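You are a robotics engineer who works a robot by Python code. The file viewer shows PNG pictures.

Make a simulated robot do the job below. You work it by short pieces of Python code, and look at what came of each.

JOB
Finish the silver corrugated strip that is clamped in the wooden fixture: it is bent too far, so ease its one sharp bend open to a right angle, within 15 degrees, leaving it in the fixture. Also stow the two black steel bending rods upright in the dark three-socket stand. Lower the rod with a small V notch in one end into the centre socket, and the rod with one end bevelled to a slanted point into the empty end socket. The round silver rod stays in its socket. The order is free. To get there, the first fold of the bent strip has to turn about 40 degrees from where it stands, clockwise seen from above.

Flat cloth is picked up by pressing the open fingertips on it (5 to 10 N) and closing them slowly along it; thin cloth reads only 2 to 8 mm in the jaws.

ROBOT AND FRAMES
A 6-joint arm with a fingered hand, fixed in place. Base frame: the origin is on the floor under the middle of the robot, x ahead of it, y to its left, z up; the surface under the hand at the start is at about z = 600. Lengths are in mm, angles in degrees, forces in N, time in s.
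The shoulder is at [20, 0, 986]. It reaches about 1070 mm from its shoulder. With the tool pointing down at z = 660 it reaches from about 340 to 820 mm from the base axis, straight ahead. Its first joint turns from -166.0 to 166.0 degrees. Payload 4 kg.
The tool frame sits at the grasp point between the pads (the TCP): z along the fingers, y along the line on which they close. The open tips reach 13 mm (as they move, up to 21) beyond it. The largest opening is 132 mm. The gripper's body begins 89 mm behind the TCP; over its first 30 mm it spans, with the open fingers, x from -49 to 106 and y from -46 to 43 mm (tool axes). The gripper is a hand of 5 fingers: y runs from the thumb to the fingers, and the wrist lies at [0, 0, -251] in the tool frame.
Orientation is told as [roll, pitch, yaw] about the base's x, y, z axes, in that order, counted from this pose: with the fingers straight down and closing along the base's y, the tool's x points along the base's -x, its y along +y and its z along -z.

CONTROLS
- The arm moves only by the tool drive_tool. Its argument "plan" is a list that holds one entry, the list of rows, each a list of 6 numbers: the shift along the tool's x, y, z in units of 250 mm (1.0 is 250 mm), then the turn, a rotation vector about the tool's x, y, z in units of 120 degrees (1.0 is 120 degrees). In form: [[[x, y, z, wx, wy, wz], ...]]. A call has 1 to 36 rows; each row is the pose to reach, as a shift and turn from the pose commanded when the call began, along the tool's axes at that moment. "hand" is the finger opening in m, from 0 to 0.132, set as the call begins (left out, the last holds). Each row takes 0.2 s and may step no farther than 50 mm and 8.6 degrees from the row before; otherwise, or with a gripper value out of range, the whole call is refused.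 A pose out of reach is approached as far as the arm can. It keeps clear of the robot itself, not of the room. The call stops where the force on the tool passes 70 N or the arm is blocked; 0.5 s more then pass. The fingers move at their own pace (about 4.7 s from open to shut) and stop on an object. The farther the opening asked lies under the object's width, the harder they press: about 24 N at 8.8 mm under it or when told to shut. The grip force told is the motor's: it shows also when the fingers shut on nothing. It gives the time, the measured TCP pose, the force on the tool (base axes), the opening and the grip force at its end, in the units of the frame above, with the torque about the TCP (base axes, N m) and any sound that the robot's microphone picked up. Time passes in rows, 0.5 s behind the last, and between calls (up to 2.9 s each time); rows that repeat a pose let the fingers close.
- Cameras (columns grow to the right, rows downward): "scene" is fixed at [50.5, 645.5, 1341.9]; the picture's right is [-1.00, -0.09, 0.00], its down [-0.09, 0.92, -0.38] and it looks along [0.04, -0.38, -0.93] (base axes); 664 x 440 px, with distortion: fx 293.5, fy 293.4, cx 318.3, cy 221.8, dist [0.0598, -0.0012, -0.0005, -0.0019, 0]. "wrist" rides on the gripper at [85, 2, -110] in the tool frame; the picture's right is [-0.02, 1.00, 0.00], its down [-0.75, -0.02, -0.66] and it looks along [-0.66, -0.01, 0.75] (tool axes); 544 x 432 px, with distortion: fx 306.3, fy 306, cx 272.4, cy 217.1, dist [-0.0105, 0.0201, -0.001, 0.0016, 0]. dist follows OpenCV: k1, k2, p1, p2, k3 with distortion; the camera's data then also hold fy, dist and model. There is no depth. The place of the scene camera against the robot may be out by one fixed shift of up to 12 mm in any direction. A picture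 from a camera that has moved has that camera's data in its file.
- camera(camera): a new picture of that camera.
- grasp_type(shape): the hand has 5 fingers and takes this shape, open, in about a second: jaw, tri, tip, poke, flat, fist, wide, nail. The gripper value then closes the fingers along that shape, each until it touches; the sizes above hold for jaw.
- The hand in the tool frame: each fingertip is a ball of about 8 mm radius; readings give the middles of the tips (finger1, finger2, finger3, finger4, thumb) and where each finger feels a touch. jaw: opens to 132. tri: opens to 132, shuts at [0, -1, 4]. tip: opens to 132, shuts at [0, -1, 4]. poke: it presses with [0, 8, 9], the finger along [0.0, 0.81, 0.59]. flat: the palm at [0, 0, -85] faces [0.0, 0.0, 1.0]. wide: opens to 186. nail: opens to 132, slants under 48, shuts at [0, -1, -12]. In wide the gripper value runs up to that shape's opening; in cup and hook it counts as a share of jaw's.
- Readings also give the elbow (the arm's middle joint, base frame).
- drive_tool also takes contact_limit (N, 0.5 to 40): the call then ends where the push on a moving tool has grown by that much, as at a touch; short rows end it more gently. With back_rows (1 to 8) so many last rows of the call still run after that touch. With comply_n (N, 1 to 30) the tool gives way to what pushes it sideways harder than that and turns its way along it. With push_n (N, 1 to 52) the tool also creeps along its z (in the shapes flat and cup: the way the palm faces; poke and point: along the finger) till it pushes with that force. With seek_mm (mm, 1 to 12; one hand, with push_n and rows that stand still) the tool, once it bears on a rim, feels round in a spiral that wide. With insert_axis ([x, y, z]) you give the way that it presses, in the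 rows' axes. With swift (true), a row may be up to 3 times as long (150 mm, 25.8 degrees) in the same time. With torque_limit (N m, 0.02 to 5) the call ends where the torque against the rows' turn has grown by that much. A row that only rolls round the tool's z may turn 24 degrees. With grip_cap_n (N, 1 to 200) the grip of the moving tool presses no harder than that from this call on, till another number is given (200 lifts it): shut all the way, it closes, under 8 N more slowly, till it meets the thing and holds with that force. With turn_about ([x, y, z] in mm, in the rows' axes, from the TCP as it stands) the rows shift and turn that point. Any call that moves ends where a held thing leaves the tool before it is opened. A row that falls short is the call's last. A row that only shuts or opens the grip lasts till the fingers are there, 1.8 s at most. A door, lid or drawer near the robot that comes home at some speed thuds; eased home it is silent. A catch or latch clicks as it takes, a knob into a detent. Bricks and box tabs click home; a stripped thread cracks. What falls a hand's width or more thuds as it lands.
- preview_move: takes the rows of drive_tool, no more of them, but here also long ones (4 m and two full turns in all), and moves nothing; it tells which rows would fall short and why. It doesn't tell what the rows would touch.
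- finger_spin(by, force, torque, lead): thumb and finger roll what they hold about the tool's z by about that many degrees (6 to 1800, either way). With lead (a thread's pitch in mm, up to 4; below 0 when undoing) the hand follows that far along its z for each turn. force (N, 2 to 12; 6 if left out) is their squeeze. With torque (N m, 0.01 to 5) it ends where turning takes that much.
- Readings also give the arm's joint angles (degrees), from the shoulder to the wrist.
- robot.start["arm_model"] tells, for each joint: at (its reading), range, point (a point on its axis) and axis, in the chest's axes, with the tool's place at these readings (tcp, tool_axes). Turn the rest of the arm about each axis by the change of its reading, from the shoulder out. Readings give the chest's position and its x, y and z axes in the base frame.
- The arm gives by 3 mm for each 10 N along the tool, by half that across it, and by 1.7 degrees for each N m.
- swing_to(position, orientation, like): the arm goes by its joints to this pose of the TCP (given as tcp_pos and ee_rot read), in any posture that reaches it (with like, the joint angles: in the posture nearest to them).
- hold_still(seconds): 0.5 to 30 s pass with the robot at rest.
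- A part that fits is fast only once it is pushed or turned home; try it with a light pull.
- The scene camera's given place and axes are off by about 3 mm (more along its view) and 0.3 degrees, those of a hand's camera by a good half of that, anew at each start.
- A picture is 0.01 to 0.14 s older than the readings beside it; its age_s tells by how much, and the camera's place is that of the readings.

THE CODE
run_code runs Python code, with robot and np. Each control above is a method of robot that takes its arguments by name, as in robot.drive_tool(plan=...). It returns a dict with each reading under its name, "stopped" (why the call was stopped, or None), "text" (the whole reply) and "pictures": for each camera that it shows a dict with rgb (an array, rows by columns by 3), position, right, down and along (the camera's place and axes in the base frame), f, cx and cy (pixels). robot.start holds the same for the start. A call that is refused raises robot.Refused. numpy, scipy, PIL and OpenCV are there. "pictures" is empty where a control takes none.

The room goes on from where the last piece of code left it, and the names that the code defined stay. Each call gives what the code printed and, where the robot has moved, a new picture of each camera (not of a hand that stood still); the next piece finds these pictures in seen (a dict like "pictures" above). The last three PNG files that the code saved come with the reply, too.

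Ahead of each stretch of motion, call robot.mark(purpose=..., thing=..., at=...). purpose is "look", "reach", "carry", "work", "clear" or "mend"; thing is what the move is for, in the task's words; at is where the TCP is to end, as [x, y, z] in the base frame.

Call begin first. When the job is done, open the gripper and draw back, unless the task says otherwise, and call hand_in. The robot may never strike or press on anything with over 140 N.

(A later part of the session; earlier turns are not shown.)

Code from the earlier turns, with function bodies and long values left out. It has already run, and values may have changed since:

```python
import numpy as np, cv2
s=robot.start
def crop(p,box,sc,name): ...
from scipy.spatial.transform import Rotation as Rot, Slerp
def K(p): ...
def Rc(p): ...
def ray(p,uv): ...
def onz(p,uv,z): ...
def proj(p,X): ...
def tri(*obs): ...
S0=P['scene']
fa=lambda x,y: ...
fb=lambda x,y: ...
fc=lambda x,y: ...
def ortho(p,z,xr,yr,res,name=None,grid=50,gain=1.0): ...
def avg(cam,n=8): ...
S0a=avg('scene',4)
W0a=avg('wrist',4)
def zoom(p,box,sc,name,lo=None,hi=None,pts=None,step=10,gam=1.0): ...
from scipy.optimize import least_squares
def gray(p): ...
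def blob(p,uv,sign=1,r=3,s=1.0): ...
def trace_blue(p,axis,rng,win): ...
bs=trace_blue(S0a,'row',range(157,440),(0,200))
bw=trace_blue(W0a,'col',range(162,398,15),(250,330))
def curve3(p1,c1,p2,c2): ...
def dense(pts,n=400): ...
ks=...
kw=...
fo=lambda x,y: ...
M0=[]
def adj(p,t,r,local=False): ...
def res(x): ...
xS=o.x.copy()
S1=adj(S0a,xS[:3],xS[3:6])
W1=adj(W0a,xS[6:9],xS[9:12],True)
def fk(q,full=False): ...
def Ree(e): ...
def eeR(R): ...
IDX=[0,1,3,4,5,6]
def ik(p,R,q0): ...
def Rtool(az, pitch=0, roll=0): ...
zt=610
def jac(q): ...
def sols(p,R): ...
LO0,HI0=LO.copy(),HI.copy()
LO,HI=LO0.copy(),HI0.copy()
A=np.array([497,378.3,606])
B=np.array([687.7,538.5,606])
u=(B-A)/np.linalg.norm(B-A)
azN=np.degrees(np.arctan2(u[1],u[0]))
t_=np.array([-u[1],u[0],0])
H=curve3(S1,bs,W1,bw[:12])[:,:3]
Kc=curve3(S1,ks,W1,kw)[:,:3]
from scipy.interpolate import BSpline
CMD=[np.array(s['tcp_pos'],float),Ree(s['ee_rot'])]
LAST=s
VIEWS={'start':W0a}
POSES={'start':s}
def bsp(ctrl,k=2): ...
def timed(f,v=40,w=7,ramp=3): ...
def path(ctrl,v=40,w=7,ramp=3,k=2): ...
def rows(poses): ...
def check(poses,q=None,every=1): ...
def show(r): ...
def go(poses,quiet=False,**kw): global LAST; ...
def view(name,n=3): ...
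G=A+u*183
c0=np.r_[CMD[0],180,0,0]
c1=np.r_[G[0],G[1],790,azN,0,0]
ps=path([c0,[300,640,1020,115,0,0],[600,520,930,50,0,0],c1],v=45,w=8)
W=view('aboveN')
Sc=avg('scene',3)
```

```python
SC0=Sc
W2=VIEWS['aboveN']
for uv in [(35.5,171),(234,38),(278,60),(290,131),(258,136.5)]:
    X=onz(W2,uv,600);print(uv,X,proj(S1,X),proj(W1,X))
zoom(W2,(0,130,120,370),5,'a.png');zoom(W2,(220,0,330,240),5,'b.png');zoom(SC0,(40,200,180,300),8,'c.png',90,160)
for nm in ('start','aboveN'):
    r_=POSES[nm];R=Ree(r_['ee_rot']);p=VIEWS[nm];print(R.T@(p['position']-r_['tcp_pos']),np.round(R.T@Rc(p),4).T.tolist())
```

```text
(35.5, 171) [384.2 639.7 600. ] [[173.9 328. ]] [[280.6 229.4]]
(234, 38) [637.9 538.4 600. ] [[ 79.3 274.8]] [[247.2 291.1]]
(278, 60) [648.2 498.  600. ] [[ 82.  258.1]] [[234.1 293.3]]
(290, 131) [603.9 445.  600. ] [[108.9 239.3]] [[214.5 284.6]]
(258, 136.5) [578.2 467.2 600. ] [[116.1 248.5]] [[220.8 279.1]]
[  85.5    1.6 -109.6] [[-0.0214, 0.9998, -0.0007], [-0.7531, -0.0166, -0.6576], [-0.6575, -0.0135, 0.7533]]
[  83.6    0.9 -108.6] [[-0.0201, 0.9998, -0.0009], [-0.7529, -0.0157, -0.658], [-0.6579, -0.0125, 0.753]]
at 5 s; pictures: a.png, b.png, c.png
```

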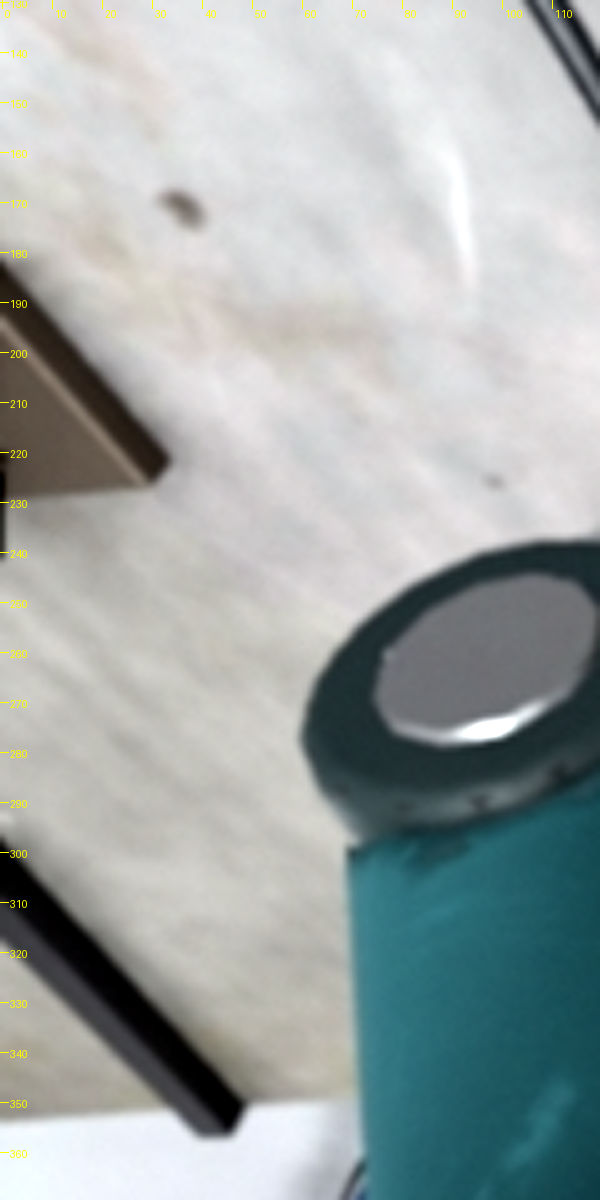

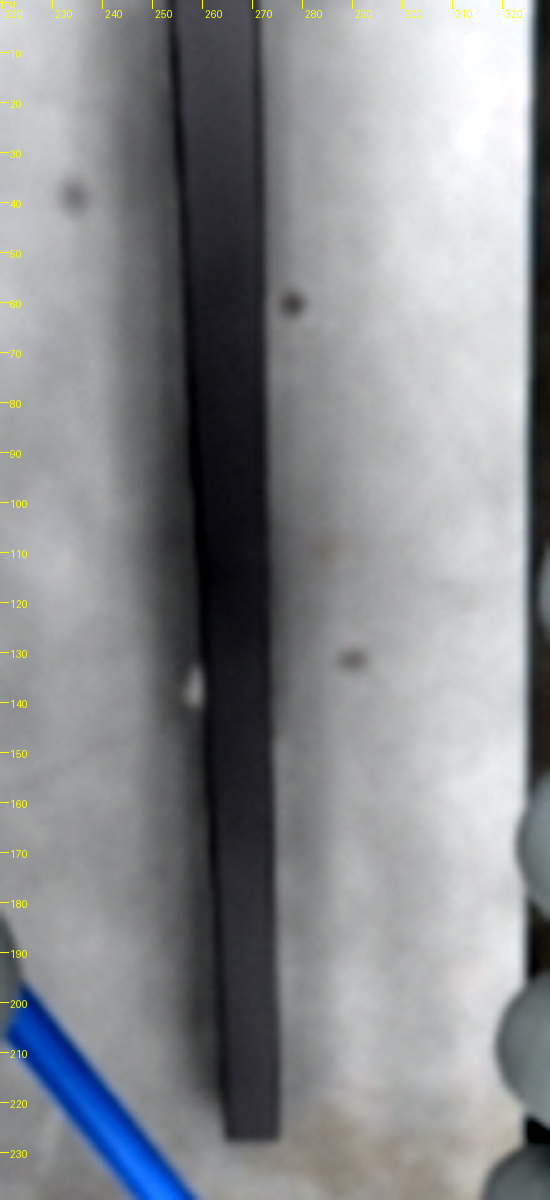

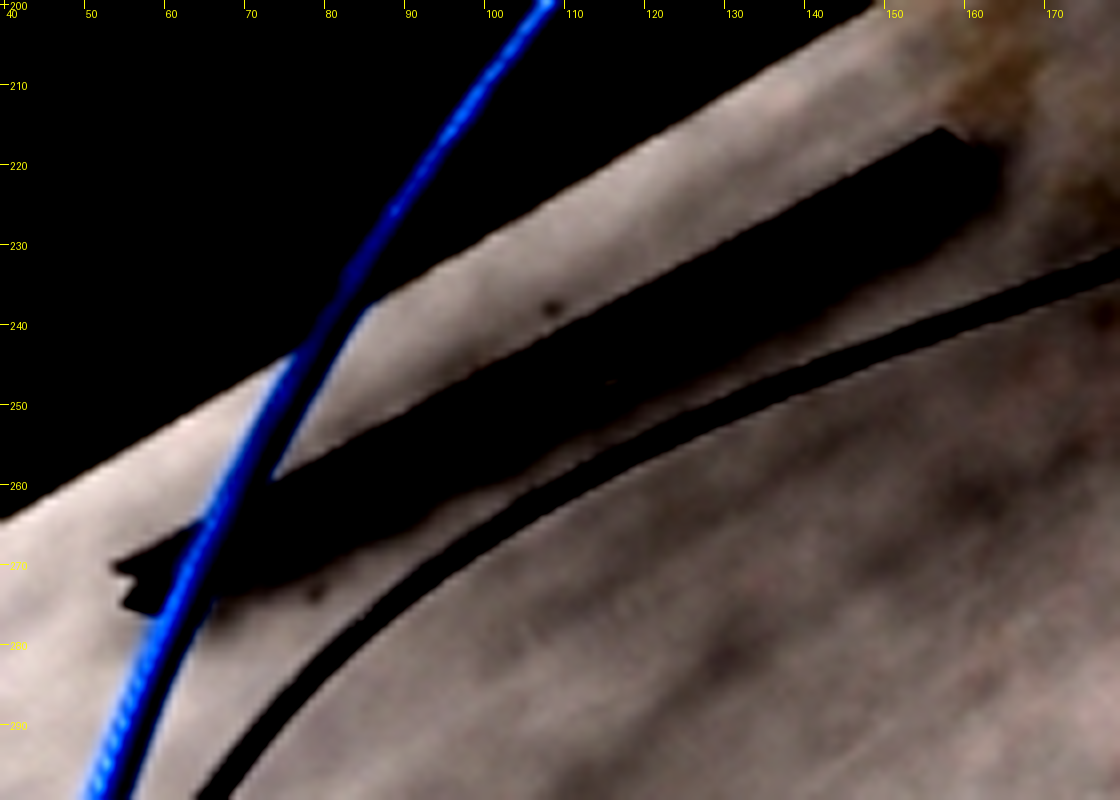

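```python
TR=[]  # (on_table, {view:uv})
for a,b,sg in M0: TR.append([True,{'S':a,'start':b},sg])
TR[6][1]['aboveN']=blob(W2,(35.5,171),-1,2,2)[0]
TR[2][1]['aboveN']=None;del TR[2][1]['aboveN']
for a,b in [((78.8,273.6),(234,38)),((108.4,238),(290,131))]:
    TR.append([True,{'S':blob(SC0,a,-1,1)[0],'aboveN':blob(W2,b,-1,2,2)[0]},-1])
TR.append([False,{'S':(156.9,215.6),'aboveN':(275.3,227.5)},0])
TR.append([False,{'S':(381.5,290.3),'aboveN':(45.8,356.5)},0])
TR.append([False,{'S':(385,294.5),'aboveN':(39,357)},0])
TR.append([False,{'S':(211.5,323.2),'aboveN':(29,226.7)},0])
def bundle(zprior=(600,5),verbose=True):
    global XB,NAMES
    NAMES=sorted({k for t in TR for k in t[1] if k!='S'})
    def cams(x):
        C={'S':adj(S0,x[:3],x[3:6])}
        for i,n in enumerate(NAMES):
            y=x[13+6*i:19+6*i];C[n]=adj(adj(VIEWS[n],x[6:9],x[9:12],True),y[:3],y[3:])
        return C
    def f(x):
        C=cams(x);r=[]
        for t in TR:
            ob=[(C[k],v) for k,v in t[1].items()]
            X,_=tri(*ob)
            if t[0]:
                w=np.array([1/np.sum((X-c['position'])**2) for c,v in ob]);X=w@np.array([onz(c,v,x[12]) for c,v in ob])/w.sum()
            for c,v in ob: r+=list((proj(c,X)[0]-v)/(.25 if t[0] else .5))
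        y=x[13:].reshape(-1,6)
        return np.r_[r,x[:3]/7,x[3:6]/.3,x[6:9]/2,x[9:12]/.2,(x[12]-zprior[0])/zprior[1],(y[:,:3]/.6).ravel(),(y[:,3:]/.07).ravel()]
    o=least_squares(f,np.r_[xS,np.zeros(6*len(NAMES))],loss='soft_l1',f_scale=2,max_nfev=15);XB=o.x
    if verbose: print(np.round(o.x,2).tolist());print(o.fun)
    return cams(o.x)
C=bundle()
def fixW(p): return adj(p,XB[6:9],XB[9:12],True)
def fixS(p): return adj(p,XB[:3],XB[3:6])
for t in TR[-4:]: print(*tri(*[(C[k],v) for k,v in t[1].items()]))
b2=trace_blue(W2,'row',list(range(2,170,20))+list(range(220,330,20)),(0,360))
a_=W2['f32'];m=np.clip(a_[...,2]-a_[...,1]-25,0,None)
b2=[((m[t]*np.arange(544)).sum()/m[t].sum(),t) for t in list(range(2,170,20))+list(range(220,330,20))]
H=curve3(C['S'],bs,C['aboveN'],b2)[:,:3];print(np.c_[(H-A)@u,(H-A)@t_,H[:,2]-600])
for uv in [(255.6,5),(271.3,5),(264.5,227.5),(275.3,227.5)]:
    X=onz(C['aboveN'],uv,XB[12]+12.5);print(X,round((X-A)@u,1),round((X-A)@t_,1))
print((onz(C['aboveN'],(325.5,60),XB[12])-A)@t_)
```

```text
[2.97, -3.84, -14.46, 0.13, 0.22, 0.09, 0.89, -0.16, -1.32, -0.22, -0.01, 0.0, 599.89, 0.04, -0.01, 0.11, -0.0, 0.0, -0.03, -0.06, 0.04, -0.03, -0.0, -0.02, 0.03]
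[-0.   0.1 -0.1 -0.  -0.  -0.4  0.3 -0.1  0.1 -0.1  0.1  0.1  0.2  0.3 -0.2  0.2  0.1 -0.   0.   0.1  0.2 -0.2  0.1  0.1  0.4 -0.7 -0.4 -0.3 -0.7 -0.7 -1.4
  1.1 -0.6 -0.4  2.3 -1.4  0.9  0.6 -0.5  0.1 -0.1 -0.3 -0.2 -0.3  0.2 -0.1 -1.4  0.6 -0.   0.4  0.6  1.1  0.4 -0.  -0.  -0.2 -0.3 -0.2 -0.   0.1  0.1  0.
 -0.   0.6  0.7  0.3  0.1 -0.2 -0.3 -0.2  0.4 -0.5 -2.1  0.4  0.7  0.3  0.4 -0.1 -0.7 -1.1 -0.1  0.  -0.   0.1 -0.   0.2 -0.1  0.1 -0.1 -0.   0.  -0.5 -0.
 -0.3  0.4]
[496.4 376.2 613.2] [0.2, 0.2]
[-88.9 514.4 612.8] [0.1, 0.1]
[-97.  524.2 613.9] [0.7, 0.7]
[296.4 623.7 611.1] [0.2, 0.2]
[[245.4 132.3  75.6]
 [236.  123.2  80. ]
 [226.1 114.2  84.2]
 [215.9 105.1  88.5]
 [205.1  96.2  92.6]
 [193.3  86.5  97.2]
 [181.6  77.5 101.6]
 [168.4  68.  105.4]
 [154.7  58.5 109.7]
 [108.5  28.2 120.9]
 [ 88.9  16.5 124.4]
 [ 67.7   4.1 127.6]
 [ 43.5  -9.7 130.6]
 [ 15.5 -25.2 133. ]
 [-19.  -43.9 134.4]]
[669.8 537.7 612.4] 234.8 10.9
[677.5 528.2 612.4] 234.6 -1.3
[487.  386.3 612.4] -2.5 12.5
[495.8 375.4 612.4] -2.8 -1.4
-49.12505138401015
at 5 s; pictures: none, as the robot has not moved
```

```python
azG=azN-0.15
G=A+u*185+t_*4.0   # pinch middle lies 1 mm to the thumb side of the TCP
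def cN(ds,dt,z,az=None,pit=0,roll=0):
    p=G+u*ds+t_*dt;return np.r_[p[0],p[1],z,azG if az is None else az,pit,roll]
cA=cN(0,0,619)
ps=path([c1,cN(0,-20,745),cN(0,-20,660),cN(0,0,635),cA],v=22,w=6)
check(ps)
robot.mark(purpose='reach',thing='rod with a small V notch',at=cN(0,0,614)[:3].tolist())
r=go(ps,hand=0.036);W=view('atN')
```

```text
0 [638.2 495.  785.9] [-39.  69.  39.  -0.  72.  89.] dq 1.1 e 0.0 wrist [ 638.  495. 1037.]
1 [640.8 492.6 775. ] [-38.  70.  39.   0.  71.  88.] dq 0.8 e 0.0 wrist [ 641.  493. 1026.]
2 [644.3 489.4 756.9] [-38.  71.  39.  -0.  70.  88.] dq 1.3 e 0.0 wrist [ 644.  489. 1008.]
3 [647.2 486.7 735.7] [-38.  73.  39.  -0.  68.  88.] dq 1.6 e 0.0 wrist [647. 487. 987.]
4 [648.7 485.3 714.2] [-38.  75.  38.   0.  67.  88.] dq 1.7 e 0.0 wrist [649. 485. 965.]
5 [648.8 485.2 692.7] [-38.  76.  38.   0.  66.  88.] dq 1.8 e 0.0 wrist [649. 485. 944.]
6 [647.7 486.5 671.2] [-38.  78.  37.  -0.  65.  88.] dq 1.9 e 0.0 wrist [648. 486. 922.]
7 [643.8 491.1 650.6] [-38.  80.  36.  -0.  64.  88.] dq 2.0 e 0.0 wrist [644. 491. 902.]
8 [637.8 498.3 634.5] [-39.  82.  35.  -0.  63.  89.] dq 1.6 e 0.0 wrist [638. 498. 886.]
9 [636.2 500.2 623.3] [-39.  83.  34.   0.  63.  89.] dq 1.2 e 0.0 wrist [636. 500. 874.]
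10 [636.1 500.4 619. ] [-39.  84.  33.  -0.  63.  89.] dq 0.5 e 0.0 wrist [636. 500. 870.]
time_s: 7.5
tcp_pos: [636.4, 500.9, 619.8]
ee_rot: [0.2, 0.0, -139.8]
force: [-0.6, -0.5, 0.3]
ft_torque: [0.01, 0.01, 0.01]
opening: 36.6
gripper_force: 0.0
shape: jaw
fingertips: [[35.0, 26.1, 4.8], [12.2, 26.3, 4.7], [-11.8, 25.7, 5.3], [-34.4, 25.4, 5.0], [-0.7, -27.5, 3.4]]
joint angles: [-39.2, 83.7, 0.0, 32.9, 0.4, 63.3, 88.7]
elbow: [374.0, 289.9, 995.5]
joints allow a turn about the tool's z of: [80.0, -260.0]
chest position: [0.5, -0.3, 985.3]
chest axes: [[1.0, 0.0, 0.0], [0.0, 1.0, 0.0], [0.0, 0.0, 1.0]]
stopped None err [0.3 0.5 0.8] [-0.2 -0.1  0.3] []
at 8 s; pictures: scene, wrist
```

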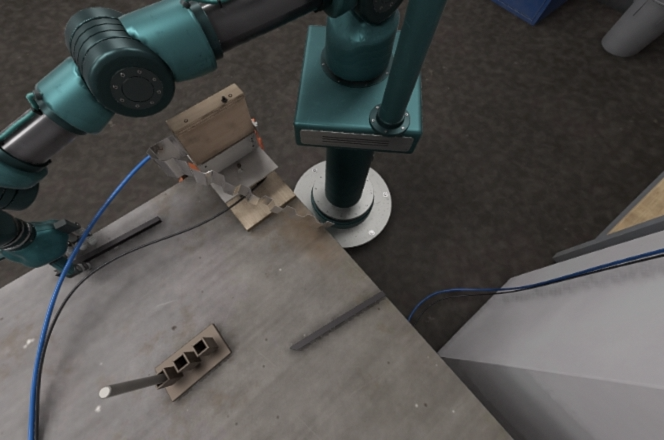

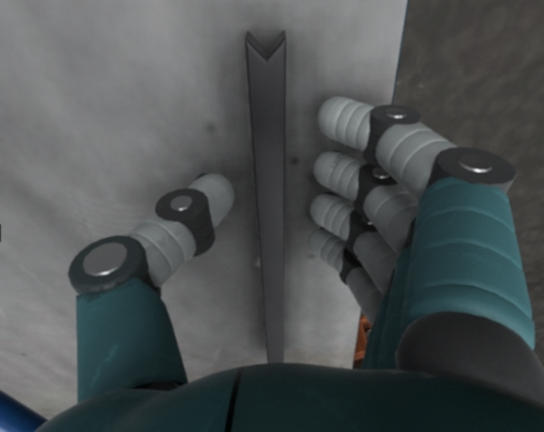

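```python
W3=VIEWS['atN']
TR[11][1]['atN']=blob(W3,(210,128),-1,3,4)[0]
TR.append([True,{'aboveN':blob(W2,(278,60),-1,2,2)[0],'atN':blob(W3,(295,161),-1,3,3)[0]},-1])
C=bundle(verbose=False);print(XB[:13])
print(tri(*[(C[k],v) for k,v in TR[-1][1].items()]))
def intool(X,r=None):
    r=r or LAST;return (np.array(X)-r['tcp_pos'])@Ree(r['ee_rot'])
for uv in [(246.5,40),(286.5,40),(267.5,360),(283,360)]:
    X=onz(C['atN'],uv,612.7);print(intool(X),(X-CMD[0])@CMD[1])
zoom(W3,(180,0,360,380),3,'a.png',step=20)
```

```text
[  3.3  -3.8 -14.2   0.2   0.2   0.1   0.6  -0.1  -1.4  -0.2   0.    0.1 598.9]
(array([649.2, 496.4, 598.7]), [0.1, 0.1])
[62.  -6.4  7.1] [62.6 -6.9  6.3]
[61.7  7.   7.1] [62.4  6.5  6.3]
[-181.6   -7.     7.1] [-181.1   -6.2    6.3]
[-181.9    6.4    7.1] [-181.3    7.2    6.3]
at 8 s; pictures: a.png
```

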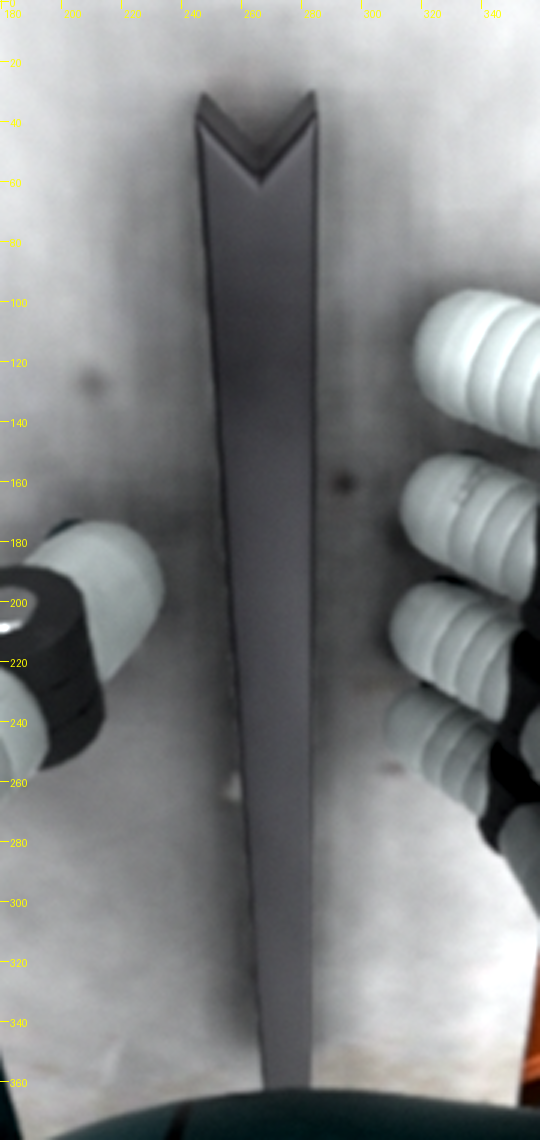

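```python
def pose(c): return (np.array(c[:3],float),Rtool(*c[3:]))
ps=[pose(cN(0,-0.7,z)) for z in (617,615.3,614,613,612.2,611.6)]
r=go(ps,contact_limit=2.5)
```

```text
time_s: 8.9
tcp_pos: [636.9, 499.9, 614.9]
ee_rot: [0.1, 0.0, -139.8]
force: [1.3, -0.8, 0.0]
ft_torque: [0.04, 0.02, 0.02]
opening: 36.5
gripper_force: 0.0
shape: jaw
fingertips: [[35.0, 26.1, 4.8], [12.2, 26.3, 4.7], [-11.8, 25.7, 5.3], [-34.4, 25.4, 5.0], [-0.7, -27.5, 3.4]]
touch: [-, -, -, -, [-0.3, -31.2, 13.9]]
joint angles: [-39.1, 84.5, 0.0, 32.0, 0.3, 63.5, 88.7]
elbow: [373.4, 285.9, 989.0]
joints allow a turn about the tool's z of: [80.0, -260.0]
chest position: [0.5, -0.3, 985.3]
chest axes: [[1.0, 0.0, 0.0], [0.0, 1.0, 0.0], [0.0, 0.0, 1.0]]
stopped in row 5: the force on the tool changed by as much as was asked; the commanded pose now lies on the row's line, as far along as the tool got
stopped stopped in row 5: the force on the tool changed by as much as was asked; the commanded pose now lies on the row's line, as far along as the tool got err [0.4 0.1 3.3] [-0.1 -0.1  0.3] []
at 9 s; pictures: scene, wrist
```

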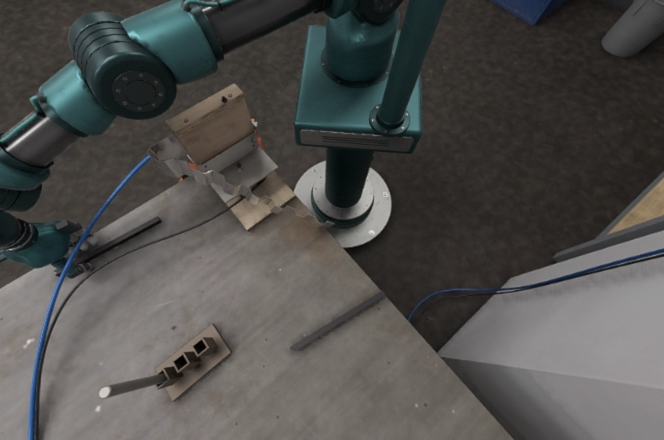

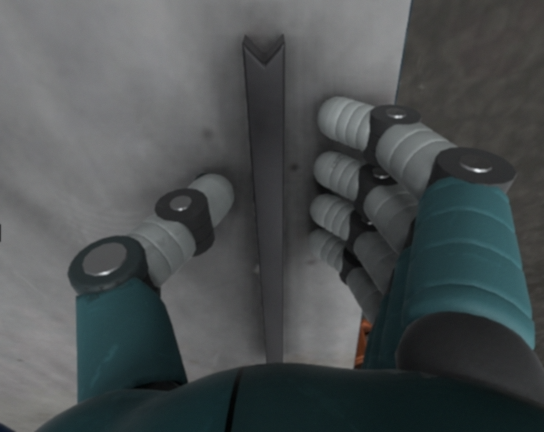

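```python
CMD[:]=pose(cN(0,-0.7,614.5))
r=go([tuple(CMD)],hand=0.0);W=view('gripN')
```

```text
time_s: 11.0
tcp_pos: [635.7, 500.7, 613.2]
ee_rot: [0.2, 0.0, -139.8]
force: [-0.7, 1.0, -0.2]
mean force: [0.23, -0.21, 0.52]
ft_torque: [-0.03, -0.01, 0.02]
opening: 11.7
gripper_force: 24.1
shape: jaw
fingertips: [[34.5, 10.0, 5.0], [12.2, 10.7, 5.1], [-11.5, 10.8, 5.4], [-34.7, 11.1, 5.3], [-1.1, -15.0, 1.5]]
touch: [[34.2, 5.6, 3.7], [11.8, 5.9, 4.6], [-11.3, 5.8, 4.7], [-34.4, 6.4, 5.2], [0.2, -8.3, 2.5]]
joint angles: [-39.2, 84.3, 0.0, 32.6, 0.4, 63.2, 88.6]
elbow: [374.0, 289.1, 991.0]
joints allow a turn about the tool's z of: [80.0, -260.0]
chest position: [0.5, -0.3, 985.3]
chest axes: [[1.0, 0.0, 0.0], [0.0, 1.0, 0.0], [0.0, 0.0, 1.0]]
stopped None err [-0.8  0.9 -1.3] [-0.2 -0.1  0.3] []
at 11 s; pictures: scene, wrist
```

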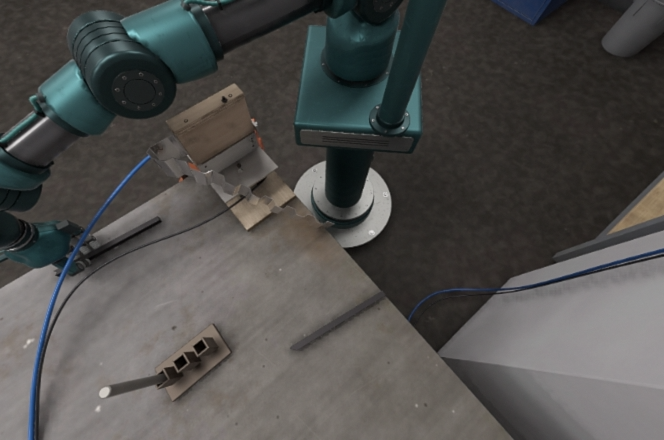

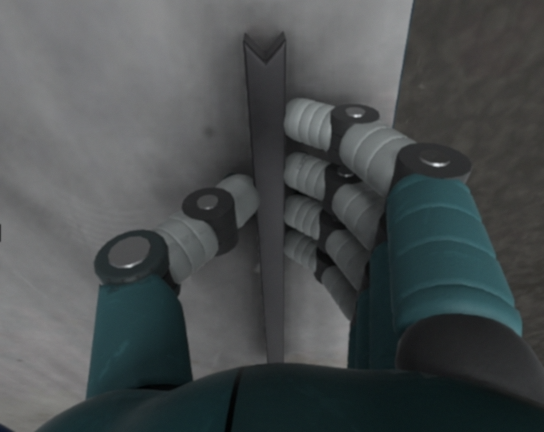

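```python
sockC=np.array([323.5,699.8]);sockE=np.array([293,669.5])
robot.mark(purpose='carry',thing='rod with a small V notch',at=[319,695,798])
cB=cN(0,-8,634)
ps=path([cN(0,-0.7,614.5),cN(0,-1,626),cB],v=10,ramp=2)
r=go(ps);W=view('liftN')
```

```text
time_s: 12.5
tcp_pos: [641.1, 494.6, 633.4]
ee_rot: [0.1, 0.0, -140.0]
force: [-0.5, -1.0, -3.7]
ft_torque: [0.16, -0.16, -0.03]
opening: 11.7
gripper_force: 23.7
shape: jaw
fingertips: [[35.4, 11.0, 4.0], [11.9, 12.3, 5.7], [-12.0, 12.0, 4.9], [-35.0, 11.9, 4.0], [-1.1, -15.0, 1.5]]
touch: [[34.0, 4.5, 3.8], [11.6, 6.8, 4.2], [-11.7, 6.3, 4.7], [-34.5, 6.8, 5.8], [0.2, -8.1, 3.0]]
joint angles: [-38.7, 82.3, 0.0, 34.1, 0.3, 63.7, 88.5]
elbow: [376.1, 285.3, 1006.3]
joints allow a turn about the tool's z of: [80.0, -260.0]
chest position: [0.5, -0.2, 985.3]
chest axes: [[1.0, 0.0, -0.0001], [0.0, 1.0, -0.0001], [0.0001, 0.0001, 1.0]]
stopped None err [-0.1  0.4 -0.6] [-0.1 -0.1  0.1] []
at 12 s; pictures: scene, wrist
```

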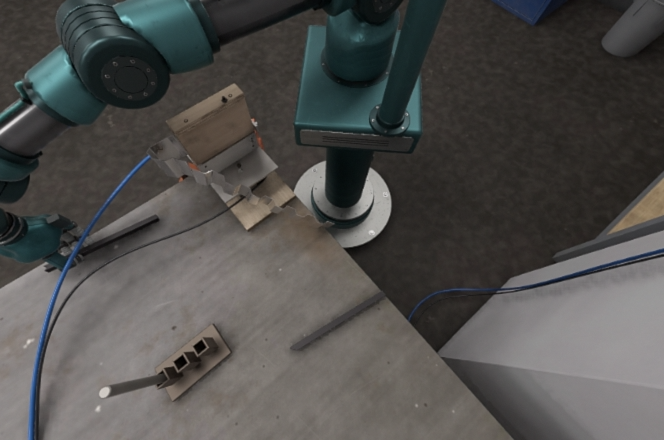

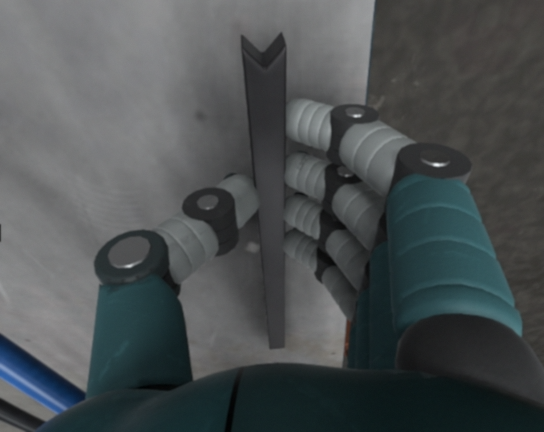

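```python
def seg(a,b,r,n=8): return [np.r_[np.array(a)*(1-t)+np.array(b)*t,r] for t in np.linspace(0,1,n)]
def handmodel(op=12):
    h=op/2;L=[]
    L+=seg([0,-10-h,3],[0,-50-h*.3,-42],12)+seg([0,-50-h*.3,-42],[0,-30,-90],15)
    for x in (-35,-12,12,35): L+=seg([x,8+h,5],[x,48+h*.3,-42],10,5)+seg([x,48+h*.3,-42],[x,30,-90],13,4)
    for x in (-24,0,24):
        for y in (-18,18): L+=seg([x,y,-108],[x,y,-135],27,2)
    L+=seg([60,0,-118],[92,0,-118],16,3)+seg([0,0,-160],[0,0,-210],42,3)+[np.r_[0,0,-251,62]]
    return np.array(L)
def dens(Pn,r,st=6):
    out=[]
    for a,b in zip(Pn,Pn[1:]): out+=seg(a,b,r,max(2,int(np.linalg.norm(np.array(b)-a)/st)))
    return np.array(out)
Hs=curve3(C['S'],bs,C['start'],bw[:12])[:,:3];Kc=curve3(C['S'],ks,C['start'],kw)[:,:3]
OB={'hose':dens(np.vstack([H[::-1],Hs[9:]]),5.5),'cable':dens(Kc,3),'round':dens([[354,730,668],[350,729.5,825]],7.5),
 'strip':np.vstack([dens([[40,367,640],[135,370,705],[280,350,790],[425,320,825],[390,280,825]],15),dens([[280,350,760],[425,320,770],[390,280,770]],15)]),
 'fixture':np.vstack([dens([[365,275,z],[268,178,z]],25) for z in (700,740,780,820,855)])}
def clear(poses,extra=None,op=12,q=None,skip=()):
    hm=handmodel(op);q=np.array(LAST['joint angles'] if q is None else q,float)
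    for i,(p,R) in enumerate(poses):
        q2,e=ik(p,R,q);dq=np.abs(q2-q).max();q=q2;J=fk(q,True)[2]
        parts={'hand':np.c_[hm[:,:3]@R.T+p,hm[:,3]],'arm':np.array(seg(J[1],J[3],60)+seg(J[3],J[4],55)+seg(J[4],J[5],60,3))}
        if extra is not None: parts['rod']=np.c_[extra[:,:3]@R.T+p,extra[:,3]]
        txt=''
        for pn,a in parts.items():
            d={k:(np.linalg.norm(a[:,None,:3]-o[None,:,:3],axis=2)-a[:,None,3]-o[None,:,3]).min() for k,o in OB.items() if k not in skip};d['table']=(a[:,2]-a[:,3]).min()-600
            k=min(d,key=d.get);txt+=f' {pn}:{k} {d[k]:.0f}'
        print(i,p.round(),q[IDX].round(),'dq%.0f e%.1f'%(dq,e),txt)
    return q
rodN=np.array(seg([62,-1,3],[-188,-1,22],9,30))
cC=np.r_[sockC-np.array([.707,.707])*8,888,45,86,0]
ctrl=[cB,cN(0,-22,665,pit=6),cN(8,-24,760,pit=36),cN(0,-15,900,pit=52),[560,560,965,41,60,0],[420,630,955,44,78,0],np.r_[cC[:2],925,45,86,0],cC]
ps=path(ctrl,v=36,w=6);print(len(ps));clear(ps,rodN);print(robot.preview_move(plan=[rows(ps)])['text'])
```

```text
24
0 [643. 492. 640.] [-38.  80.  38.  -0.  60.  89.] dq4 e0.0  hand:hose 14 arm:fixture 74 rod:table 5
1 [646. 489. 654.] [-38.  76.  46.  -0.  54.  88.] dq8 e0.0  hand:hose 12 arm:fixture 94 rod:table 9
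2 [650. 486. 674.] [-38.  70.  56.  -1.  44.  88.] dq10 e0.0  hand:hose 13 arm:fixture 118 rod:table 12
3 [652. 485. 695.] [-37.  66.  65.  -1.  34.  88.] dq10 e0.0  hand:hose 21 arm:fixture 140 rod:table 14
4 [654. 485. 714.] [-37.  62.  72.  -1.  25.  88.] dq9 e0.0  hand:hose 33 arm:strip 146 rod:table 16
5 [655. 486. 735.] [-37.  58.  78.  -1.  16.  88.] dq9 e0.0  hand:hose 48 arm:strip 140 rod:table 20
6 [655. 487. 762.] [-37.  55.  84.  -2.   8.  88.] dq8 e0.0  hand:hose 66 arm:strip 132 rod:table 31
7 [654. 487. 795.] [-37.  51.  89.  -2.   1.  88.] dq7 e0.0  hand:hose 81 arm:strip 132 rod:hose 28
8 [652. 488. 831.] [-37.  48.  93.  -2.  -4.  88.] dq5 e0.0  hand:hose 101 arm:strip 140 rod:hose 18
9 [645. 491. 866.] [-37.  44.  96.  -2.  -8.  88.] dq4 e0.0  hand:hose 124 arm:strip 153 rod:hose 5
10 [633. 501. 898.] [-39.  41.  98.  -1. -12.  89.] dq3 e0.0  hand:hose 146 arm:fixture 165 rod:hose -2
11 [613. 516. 924.] [-41.  39. 100.   1. -14.  91.] dq3 e0.0  hand:hose 164 arm:fixture 171 rod:hose 22
12 [589. 535. 942.] [-45.  37. 102.   4. -17.  93.] dq3 e0.0  hand:fixture 175 arm:fixture 177 rod:hose 49
13 [561. 555. 953.] [-49.  36. 105.   7. -21.  96.] dq4 e0.0  hand:fixture 176 arm:fixture 178 rod:cable 73
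14 [531. 573. 959.] [-53.  36. 107.  11. -26. 100.] dq5 e0.0  hand:fixture 174 arm:fixture 176 rod:cable 78
15 [499. 590. 961.] [-57.  36. 110.  17. -32. 105.] dq6 e0.0  hand:fixture 171 arm:fixture 173 rod:cable 90
16 [467. 606. 958.] [-62.  38. 112.  24. -39. 111.] dq7 e0.0  hand:round 169 arm:fixture 173 rod:cable 108
17 [436. 623. 954.] [-67.  40. 114.  32. -43. 120.] dq9 e0.0  hand:round 149 arm:strip 176 rod:round 121
18 [405. 640. 949.] [-72.  43. 114.  42. -46. 129.] dq10 e0.0  hand:round 131 arm:strip 170 rod:round 89
19 [375. 658. 942.] [-77.  46. 113.  51. -46. 137.] dq9 e0.0  hand:round 102 arm:strip 171 rod:round 58
20 [346. 677. 931.] [-81.  50. 111.  59. -46. 144.] dq8 e0.0  hand:round 77 arm:strip 175 rod:round 33
21 [325. 690. 912.] [-84.  55. 108.  65. -45. 150.] dq6 e0.0  hand:round 55 arm:strip 171 rod:round 23
22 [318. 694. 895.] [-85.  57. 107.  67. -46. 153.] dq3 e0.0  hand:round 42 arm:strip 162 rod:round 23
23 [318. 694. 888.] [-85.  58. 107.  68. -46. 154.] dq1 e0.0  hand:round 38 arm:strip 157 rod:round 23
every row is in reach
fingertips at the last pose, as now bent (base frame): [[330.0, 692.0, 922.0], [330.0, 691.0, 899.0], [329.0, 690.0, 875.0], [328.0, 688.0, 852.0], [308.0, 707.0, 887.0]]
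at 12 s; pictures: scene, wrist
```

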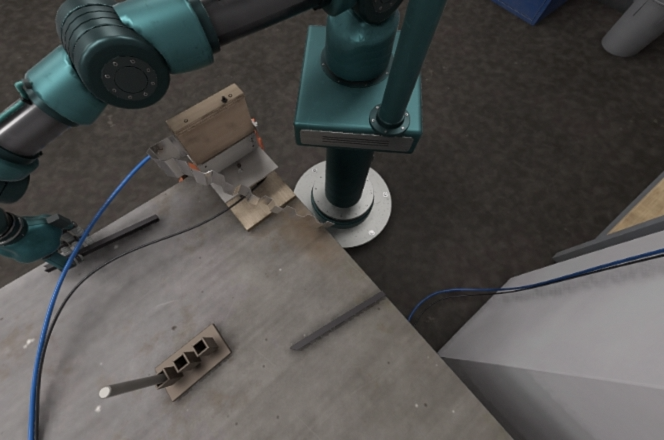

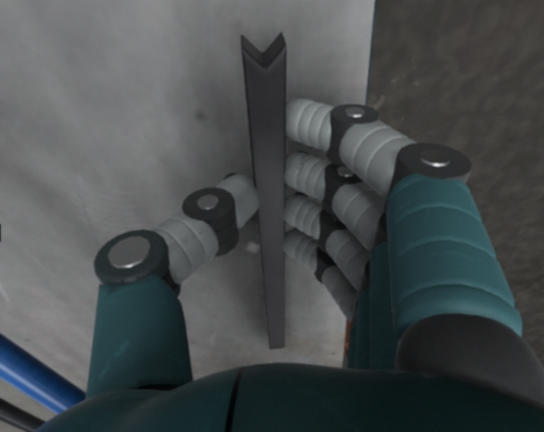

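```python
ctrl=[cB,cN(0,-22,668,pit=5),cN(10,-28,765,pit=37),cN(10,-30,915,pit=58),[565,550,975,41,65,0],[420,630,955,44,79,0],np.r_[cC[:2],925,45,86,0],cC]
ps=path(ctrl,v=33,w=5.5);print(len(ps));clear(ps,rodN)
def minclear(ps,ex,keys):
    return min((np.linalg.norm((ex[:,:3]@R.T+p)[:,None]-OB[k][None,:,:3],axis=2)-ex[:,None,3]-OB[k][None,:,3]).min() for p,R in ps for k in keys)
mc=minclear(ps,rodN,OB.keys());print(mc)
if mc>14:
    r=go(ps);W=view('aboveC');Sc=avg('scene',3)
    zoom(W,(180,0,360,380),3,'a.png',step=20);zoom(Sc,(100,280,260,420),7,'b.png')
```

```text
27
0 [643. 492. 640.] [-38.  80.  38.  -0.  61.  89.] dq4 e0.0  hand:hose 14 arm:fixture 73 rod:table 6
1 [646. 489. 655.] [-38.  76.  45.  -0.  55.  88.] dq8 e0.0  hand:hose 12 arm:fixture 93 rod:table 12
2 [650. 486. 675.] [-38.  71.  54.  -1.  46.  88.] dq9 e0.0  hand:hose 14 arm:fixture 116 rod:table 16
3 [653. 485. 694.] [-37.  66.  63.  -1.  37.  88.] dq9 e0.0  hand:hose 22 arm:fixture 136 rod:table 18
4 [655. 484. 712.] [-37.  63.  69.  -1.  28.  88.] dq9 e0.0  hand:hose 33 arm:strip 152 rod:table 19
5 [657. 485. 729.] [-37.  60.  75.  -1.  20.  88.] dq8 e0.0  hand:hose 46 arm:strip 145 rod:table 21
6 [659. 485. 749.] [-37.  57.  80.  -2.  12.  87.] dq8 e0.0  hand:hose 60 arm:strip 138 rod:table 26
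7 [661. 485. 773.] [-36.  54.  85.  -2.   5.  87.] dq7 e0.0  hand:hose 77 arm:strip 132 rod:table 36
8 [662. 485. 801.] [-36.  51.  89.  -3.  -2.  87.] dq7 e0.0  hand:hose 90 arm:strip 131 rod:hose 35
9 [662. 485. 833.] [-36.  48.  93.  -3.  -7.  87.] dq6 e0.0  hand:hose 110 arm:strip 136 rod:hose 31
10 [661. 485. 866.] [-36.  45.  96.  -3. -12.  87.] dq5 e0.0  hand:hose 133 arm:strip 145 rod:hose 26
11 [653. 490. 897.] [-37.  43.  98.  -3. -16.  87.] dq4 e0.0  hand:strip 152 arm:strip 154 rod:hose 19
12 [638. 501. 924.] [-38.  40. 101.  -2. -20.  89.] dq4 e0.0  hand:fixture 156 arm:fixture 158 rod:hose 21
13 [616. 515. 944.] [-41.  38. 103.   1. -23.  91.] dq3 e0.0  hand:fixture 158 arm:fixture 160 rod:hose 32
14 [591. 532. 956.] [-44.  37. 105.   4. -25.  93.] dq3 e0.0  hand:fixture 161 arm:fixture 163 rod:hose 50
15 [564. 549. 964.] [-48.  36. 107.   7. -28.  96.] dq4 e0.0  hand:fixture 161 arm:fixture 163 rod:hose 71
16 [536. 565. 967.] [-52.  36. 110.  11. -32. 100.] dq4 e0.0  hand:fixture 160 arm:fixture 162 rod:cable 79
17 [508. 582. 967.] [-56.  36. 111.  17. -37. 105.] dq5 e0.0  hand:fixture 160 arm:fixture 162 rod:cable 87
18 [479. 597. 963.] [-61.  38. 113.  23. -41. 111.] dq6 e0.0  hand:fixture 161 arm:fixture 163 rod:cable 101
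19 [451. 613. 959.] [-65.  39. 114.  30. -44. 118.] dq7 e0.0  hand:round 160 arm:fixture 170 rod:cable 120
20 [423. 629. 953.] [-70.  42. 114.  38. -46. 125.] dq8 e0.0  hand:round 142 arm:strip 168 rod:round 108
21 [395. 646. 947.] [-74.  45. 113.  46. -47. 133.] dq8 e0.0  hand:round 122 arm:strip 167 rod:round 78
22 [368. 663. 940.] [-78.  48. 112.  54. -47. 140.] dq7 e0.0  hand:round 96 arm:strip 171 rod:round 51
23 [342. 679. 929.] [-82.  51. 110.  60. -46. 146.] dq6 e0.0  hand:round 73 arm:strip 174 rod:round 30
24 [324. 690. 911.] [-85.  55. 108.  65. -45. 150.] dq5 e0.0  hand:round 53 arm:strip 170 rod:round 23
25 [318. 694. 895.] [-85.  57. 107.  67. -46. 153.] dq3 e0.0  hand:round 42 arm:strip 162 rod:round 23
26 [318. 694. 888.] [-85.  58. 107.  68. -46. 154.] dq1 e0.0  hand:round 38 arm:strip 157 rod:round 23
19.24283287388745
time_s: 18.3
tcp_pos: [317.2, 694.4, 888.5]
ee_rot: [-1.3, 85.8, -136.3]
force: [-0.3, 0.5, -3.7]
ft_torque: [-0.11, 0.19, 0.0]
opening: 2.7
gripper_force: 24.2
shape: jaw
fingertips: [[34.4, 2.7, 3.3], [12.7, 14.4, 6.2], [-11.5, 1.2, 2.3], [-34.4, -0.7, 1.0], [0.3, -8.3, 0.4]]
touch: [[30.5, 1.2, -0.8], [9.1, 10.7, 4.9], -, -, [1.8, -2.1, 2.4]]
joint angles: [-85.4, 58.2, 0.0, 106.7, 67.3, -45.6, 153.4]
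elbow: [54.0, 406.7, 1192.3]
joints allow a turn about the tool's z of: [10.0, -320.0]
chest position: [0.5, -0.3, 985.3]
chest axes: [[1.0, 0.0, 0.0], [0.0, 1.0, 0.0], [0.0, 0.0, 1.0]]
stopped None err [-0.6  0.3  0.5] [-0.1  0.2 -0. ] []
at 18 s; pictures: scene, wrist, a.png, b.png
```

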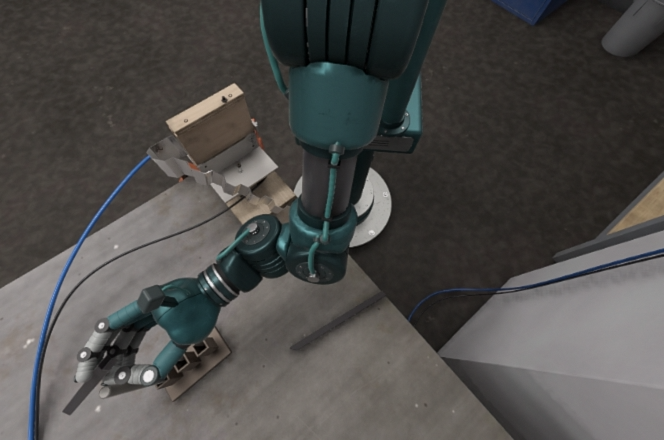

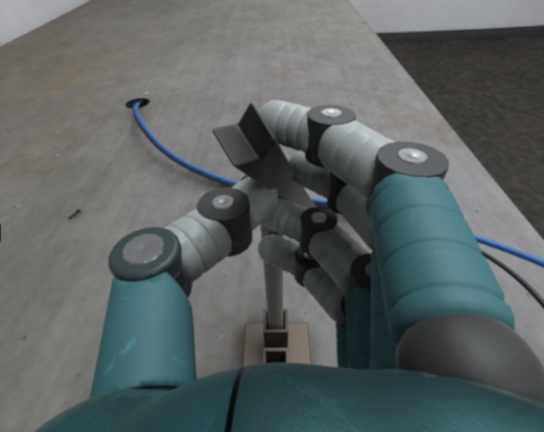

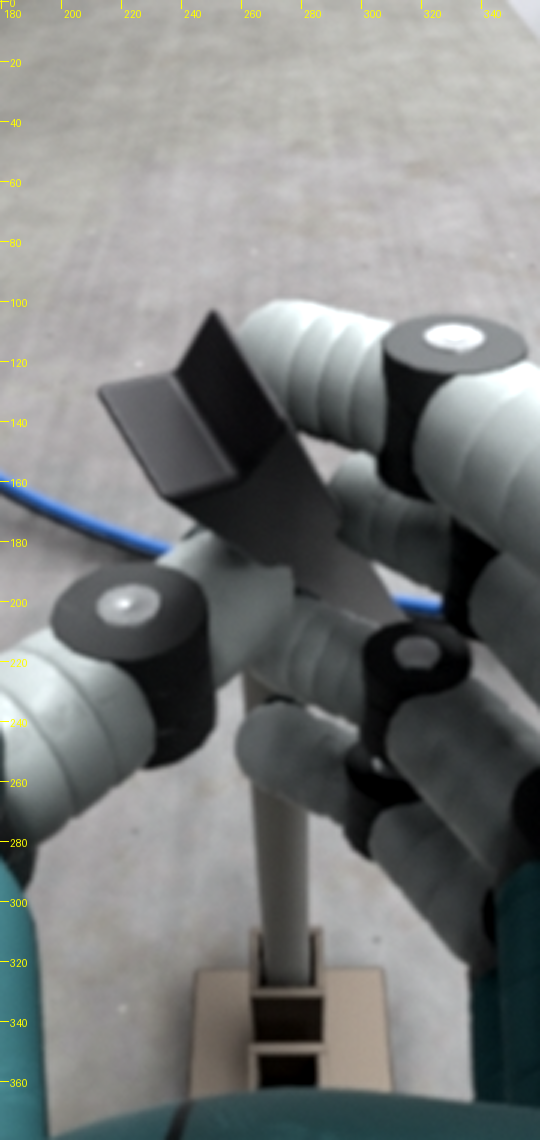

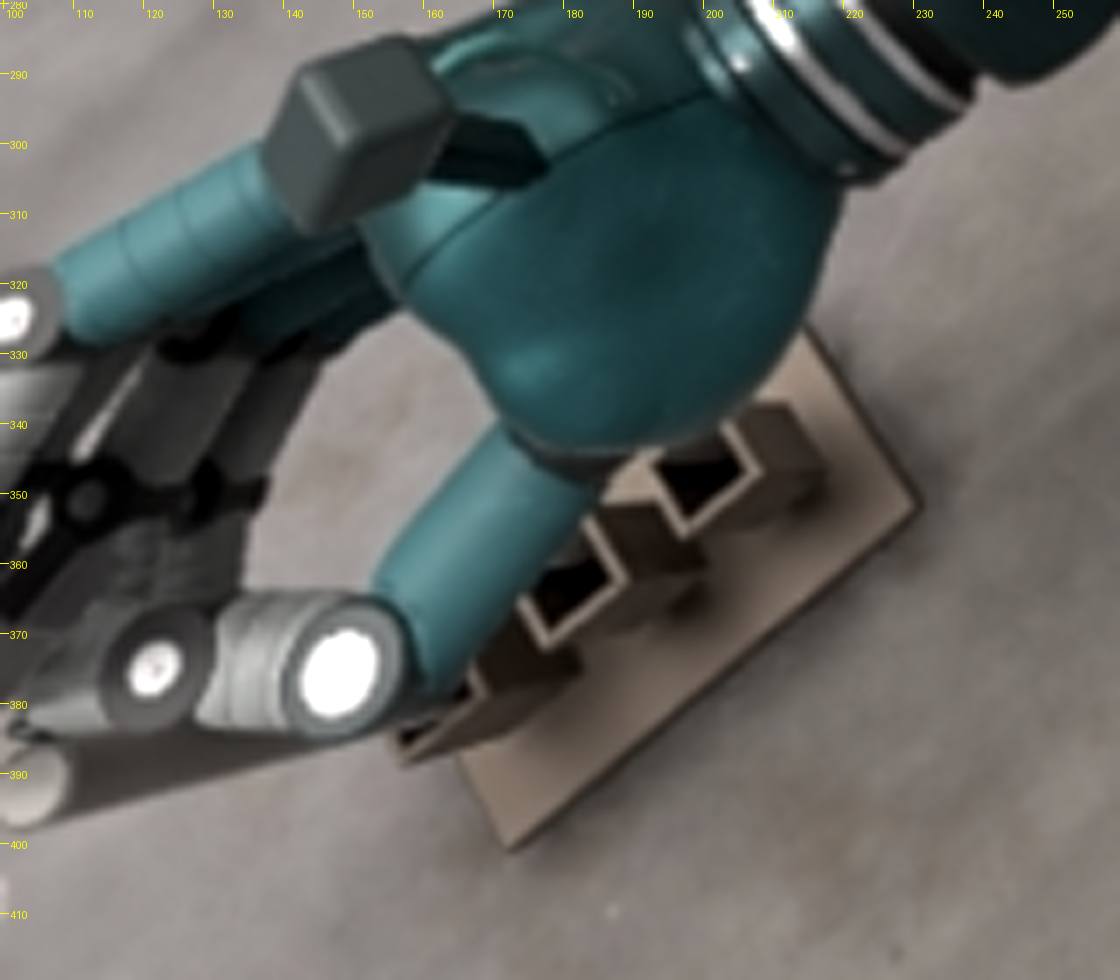

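```python
zoom(Sc,(50,300,180,425),8,'a.png',10,150);zoom(W,(195,85,380,290),5,'b.png',0,200);zoom(SC0,(50,300,180,425),8,'c.png',10,150)
```

```text
at 18 s; pictures: a.png, b.png, c.png
```

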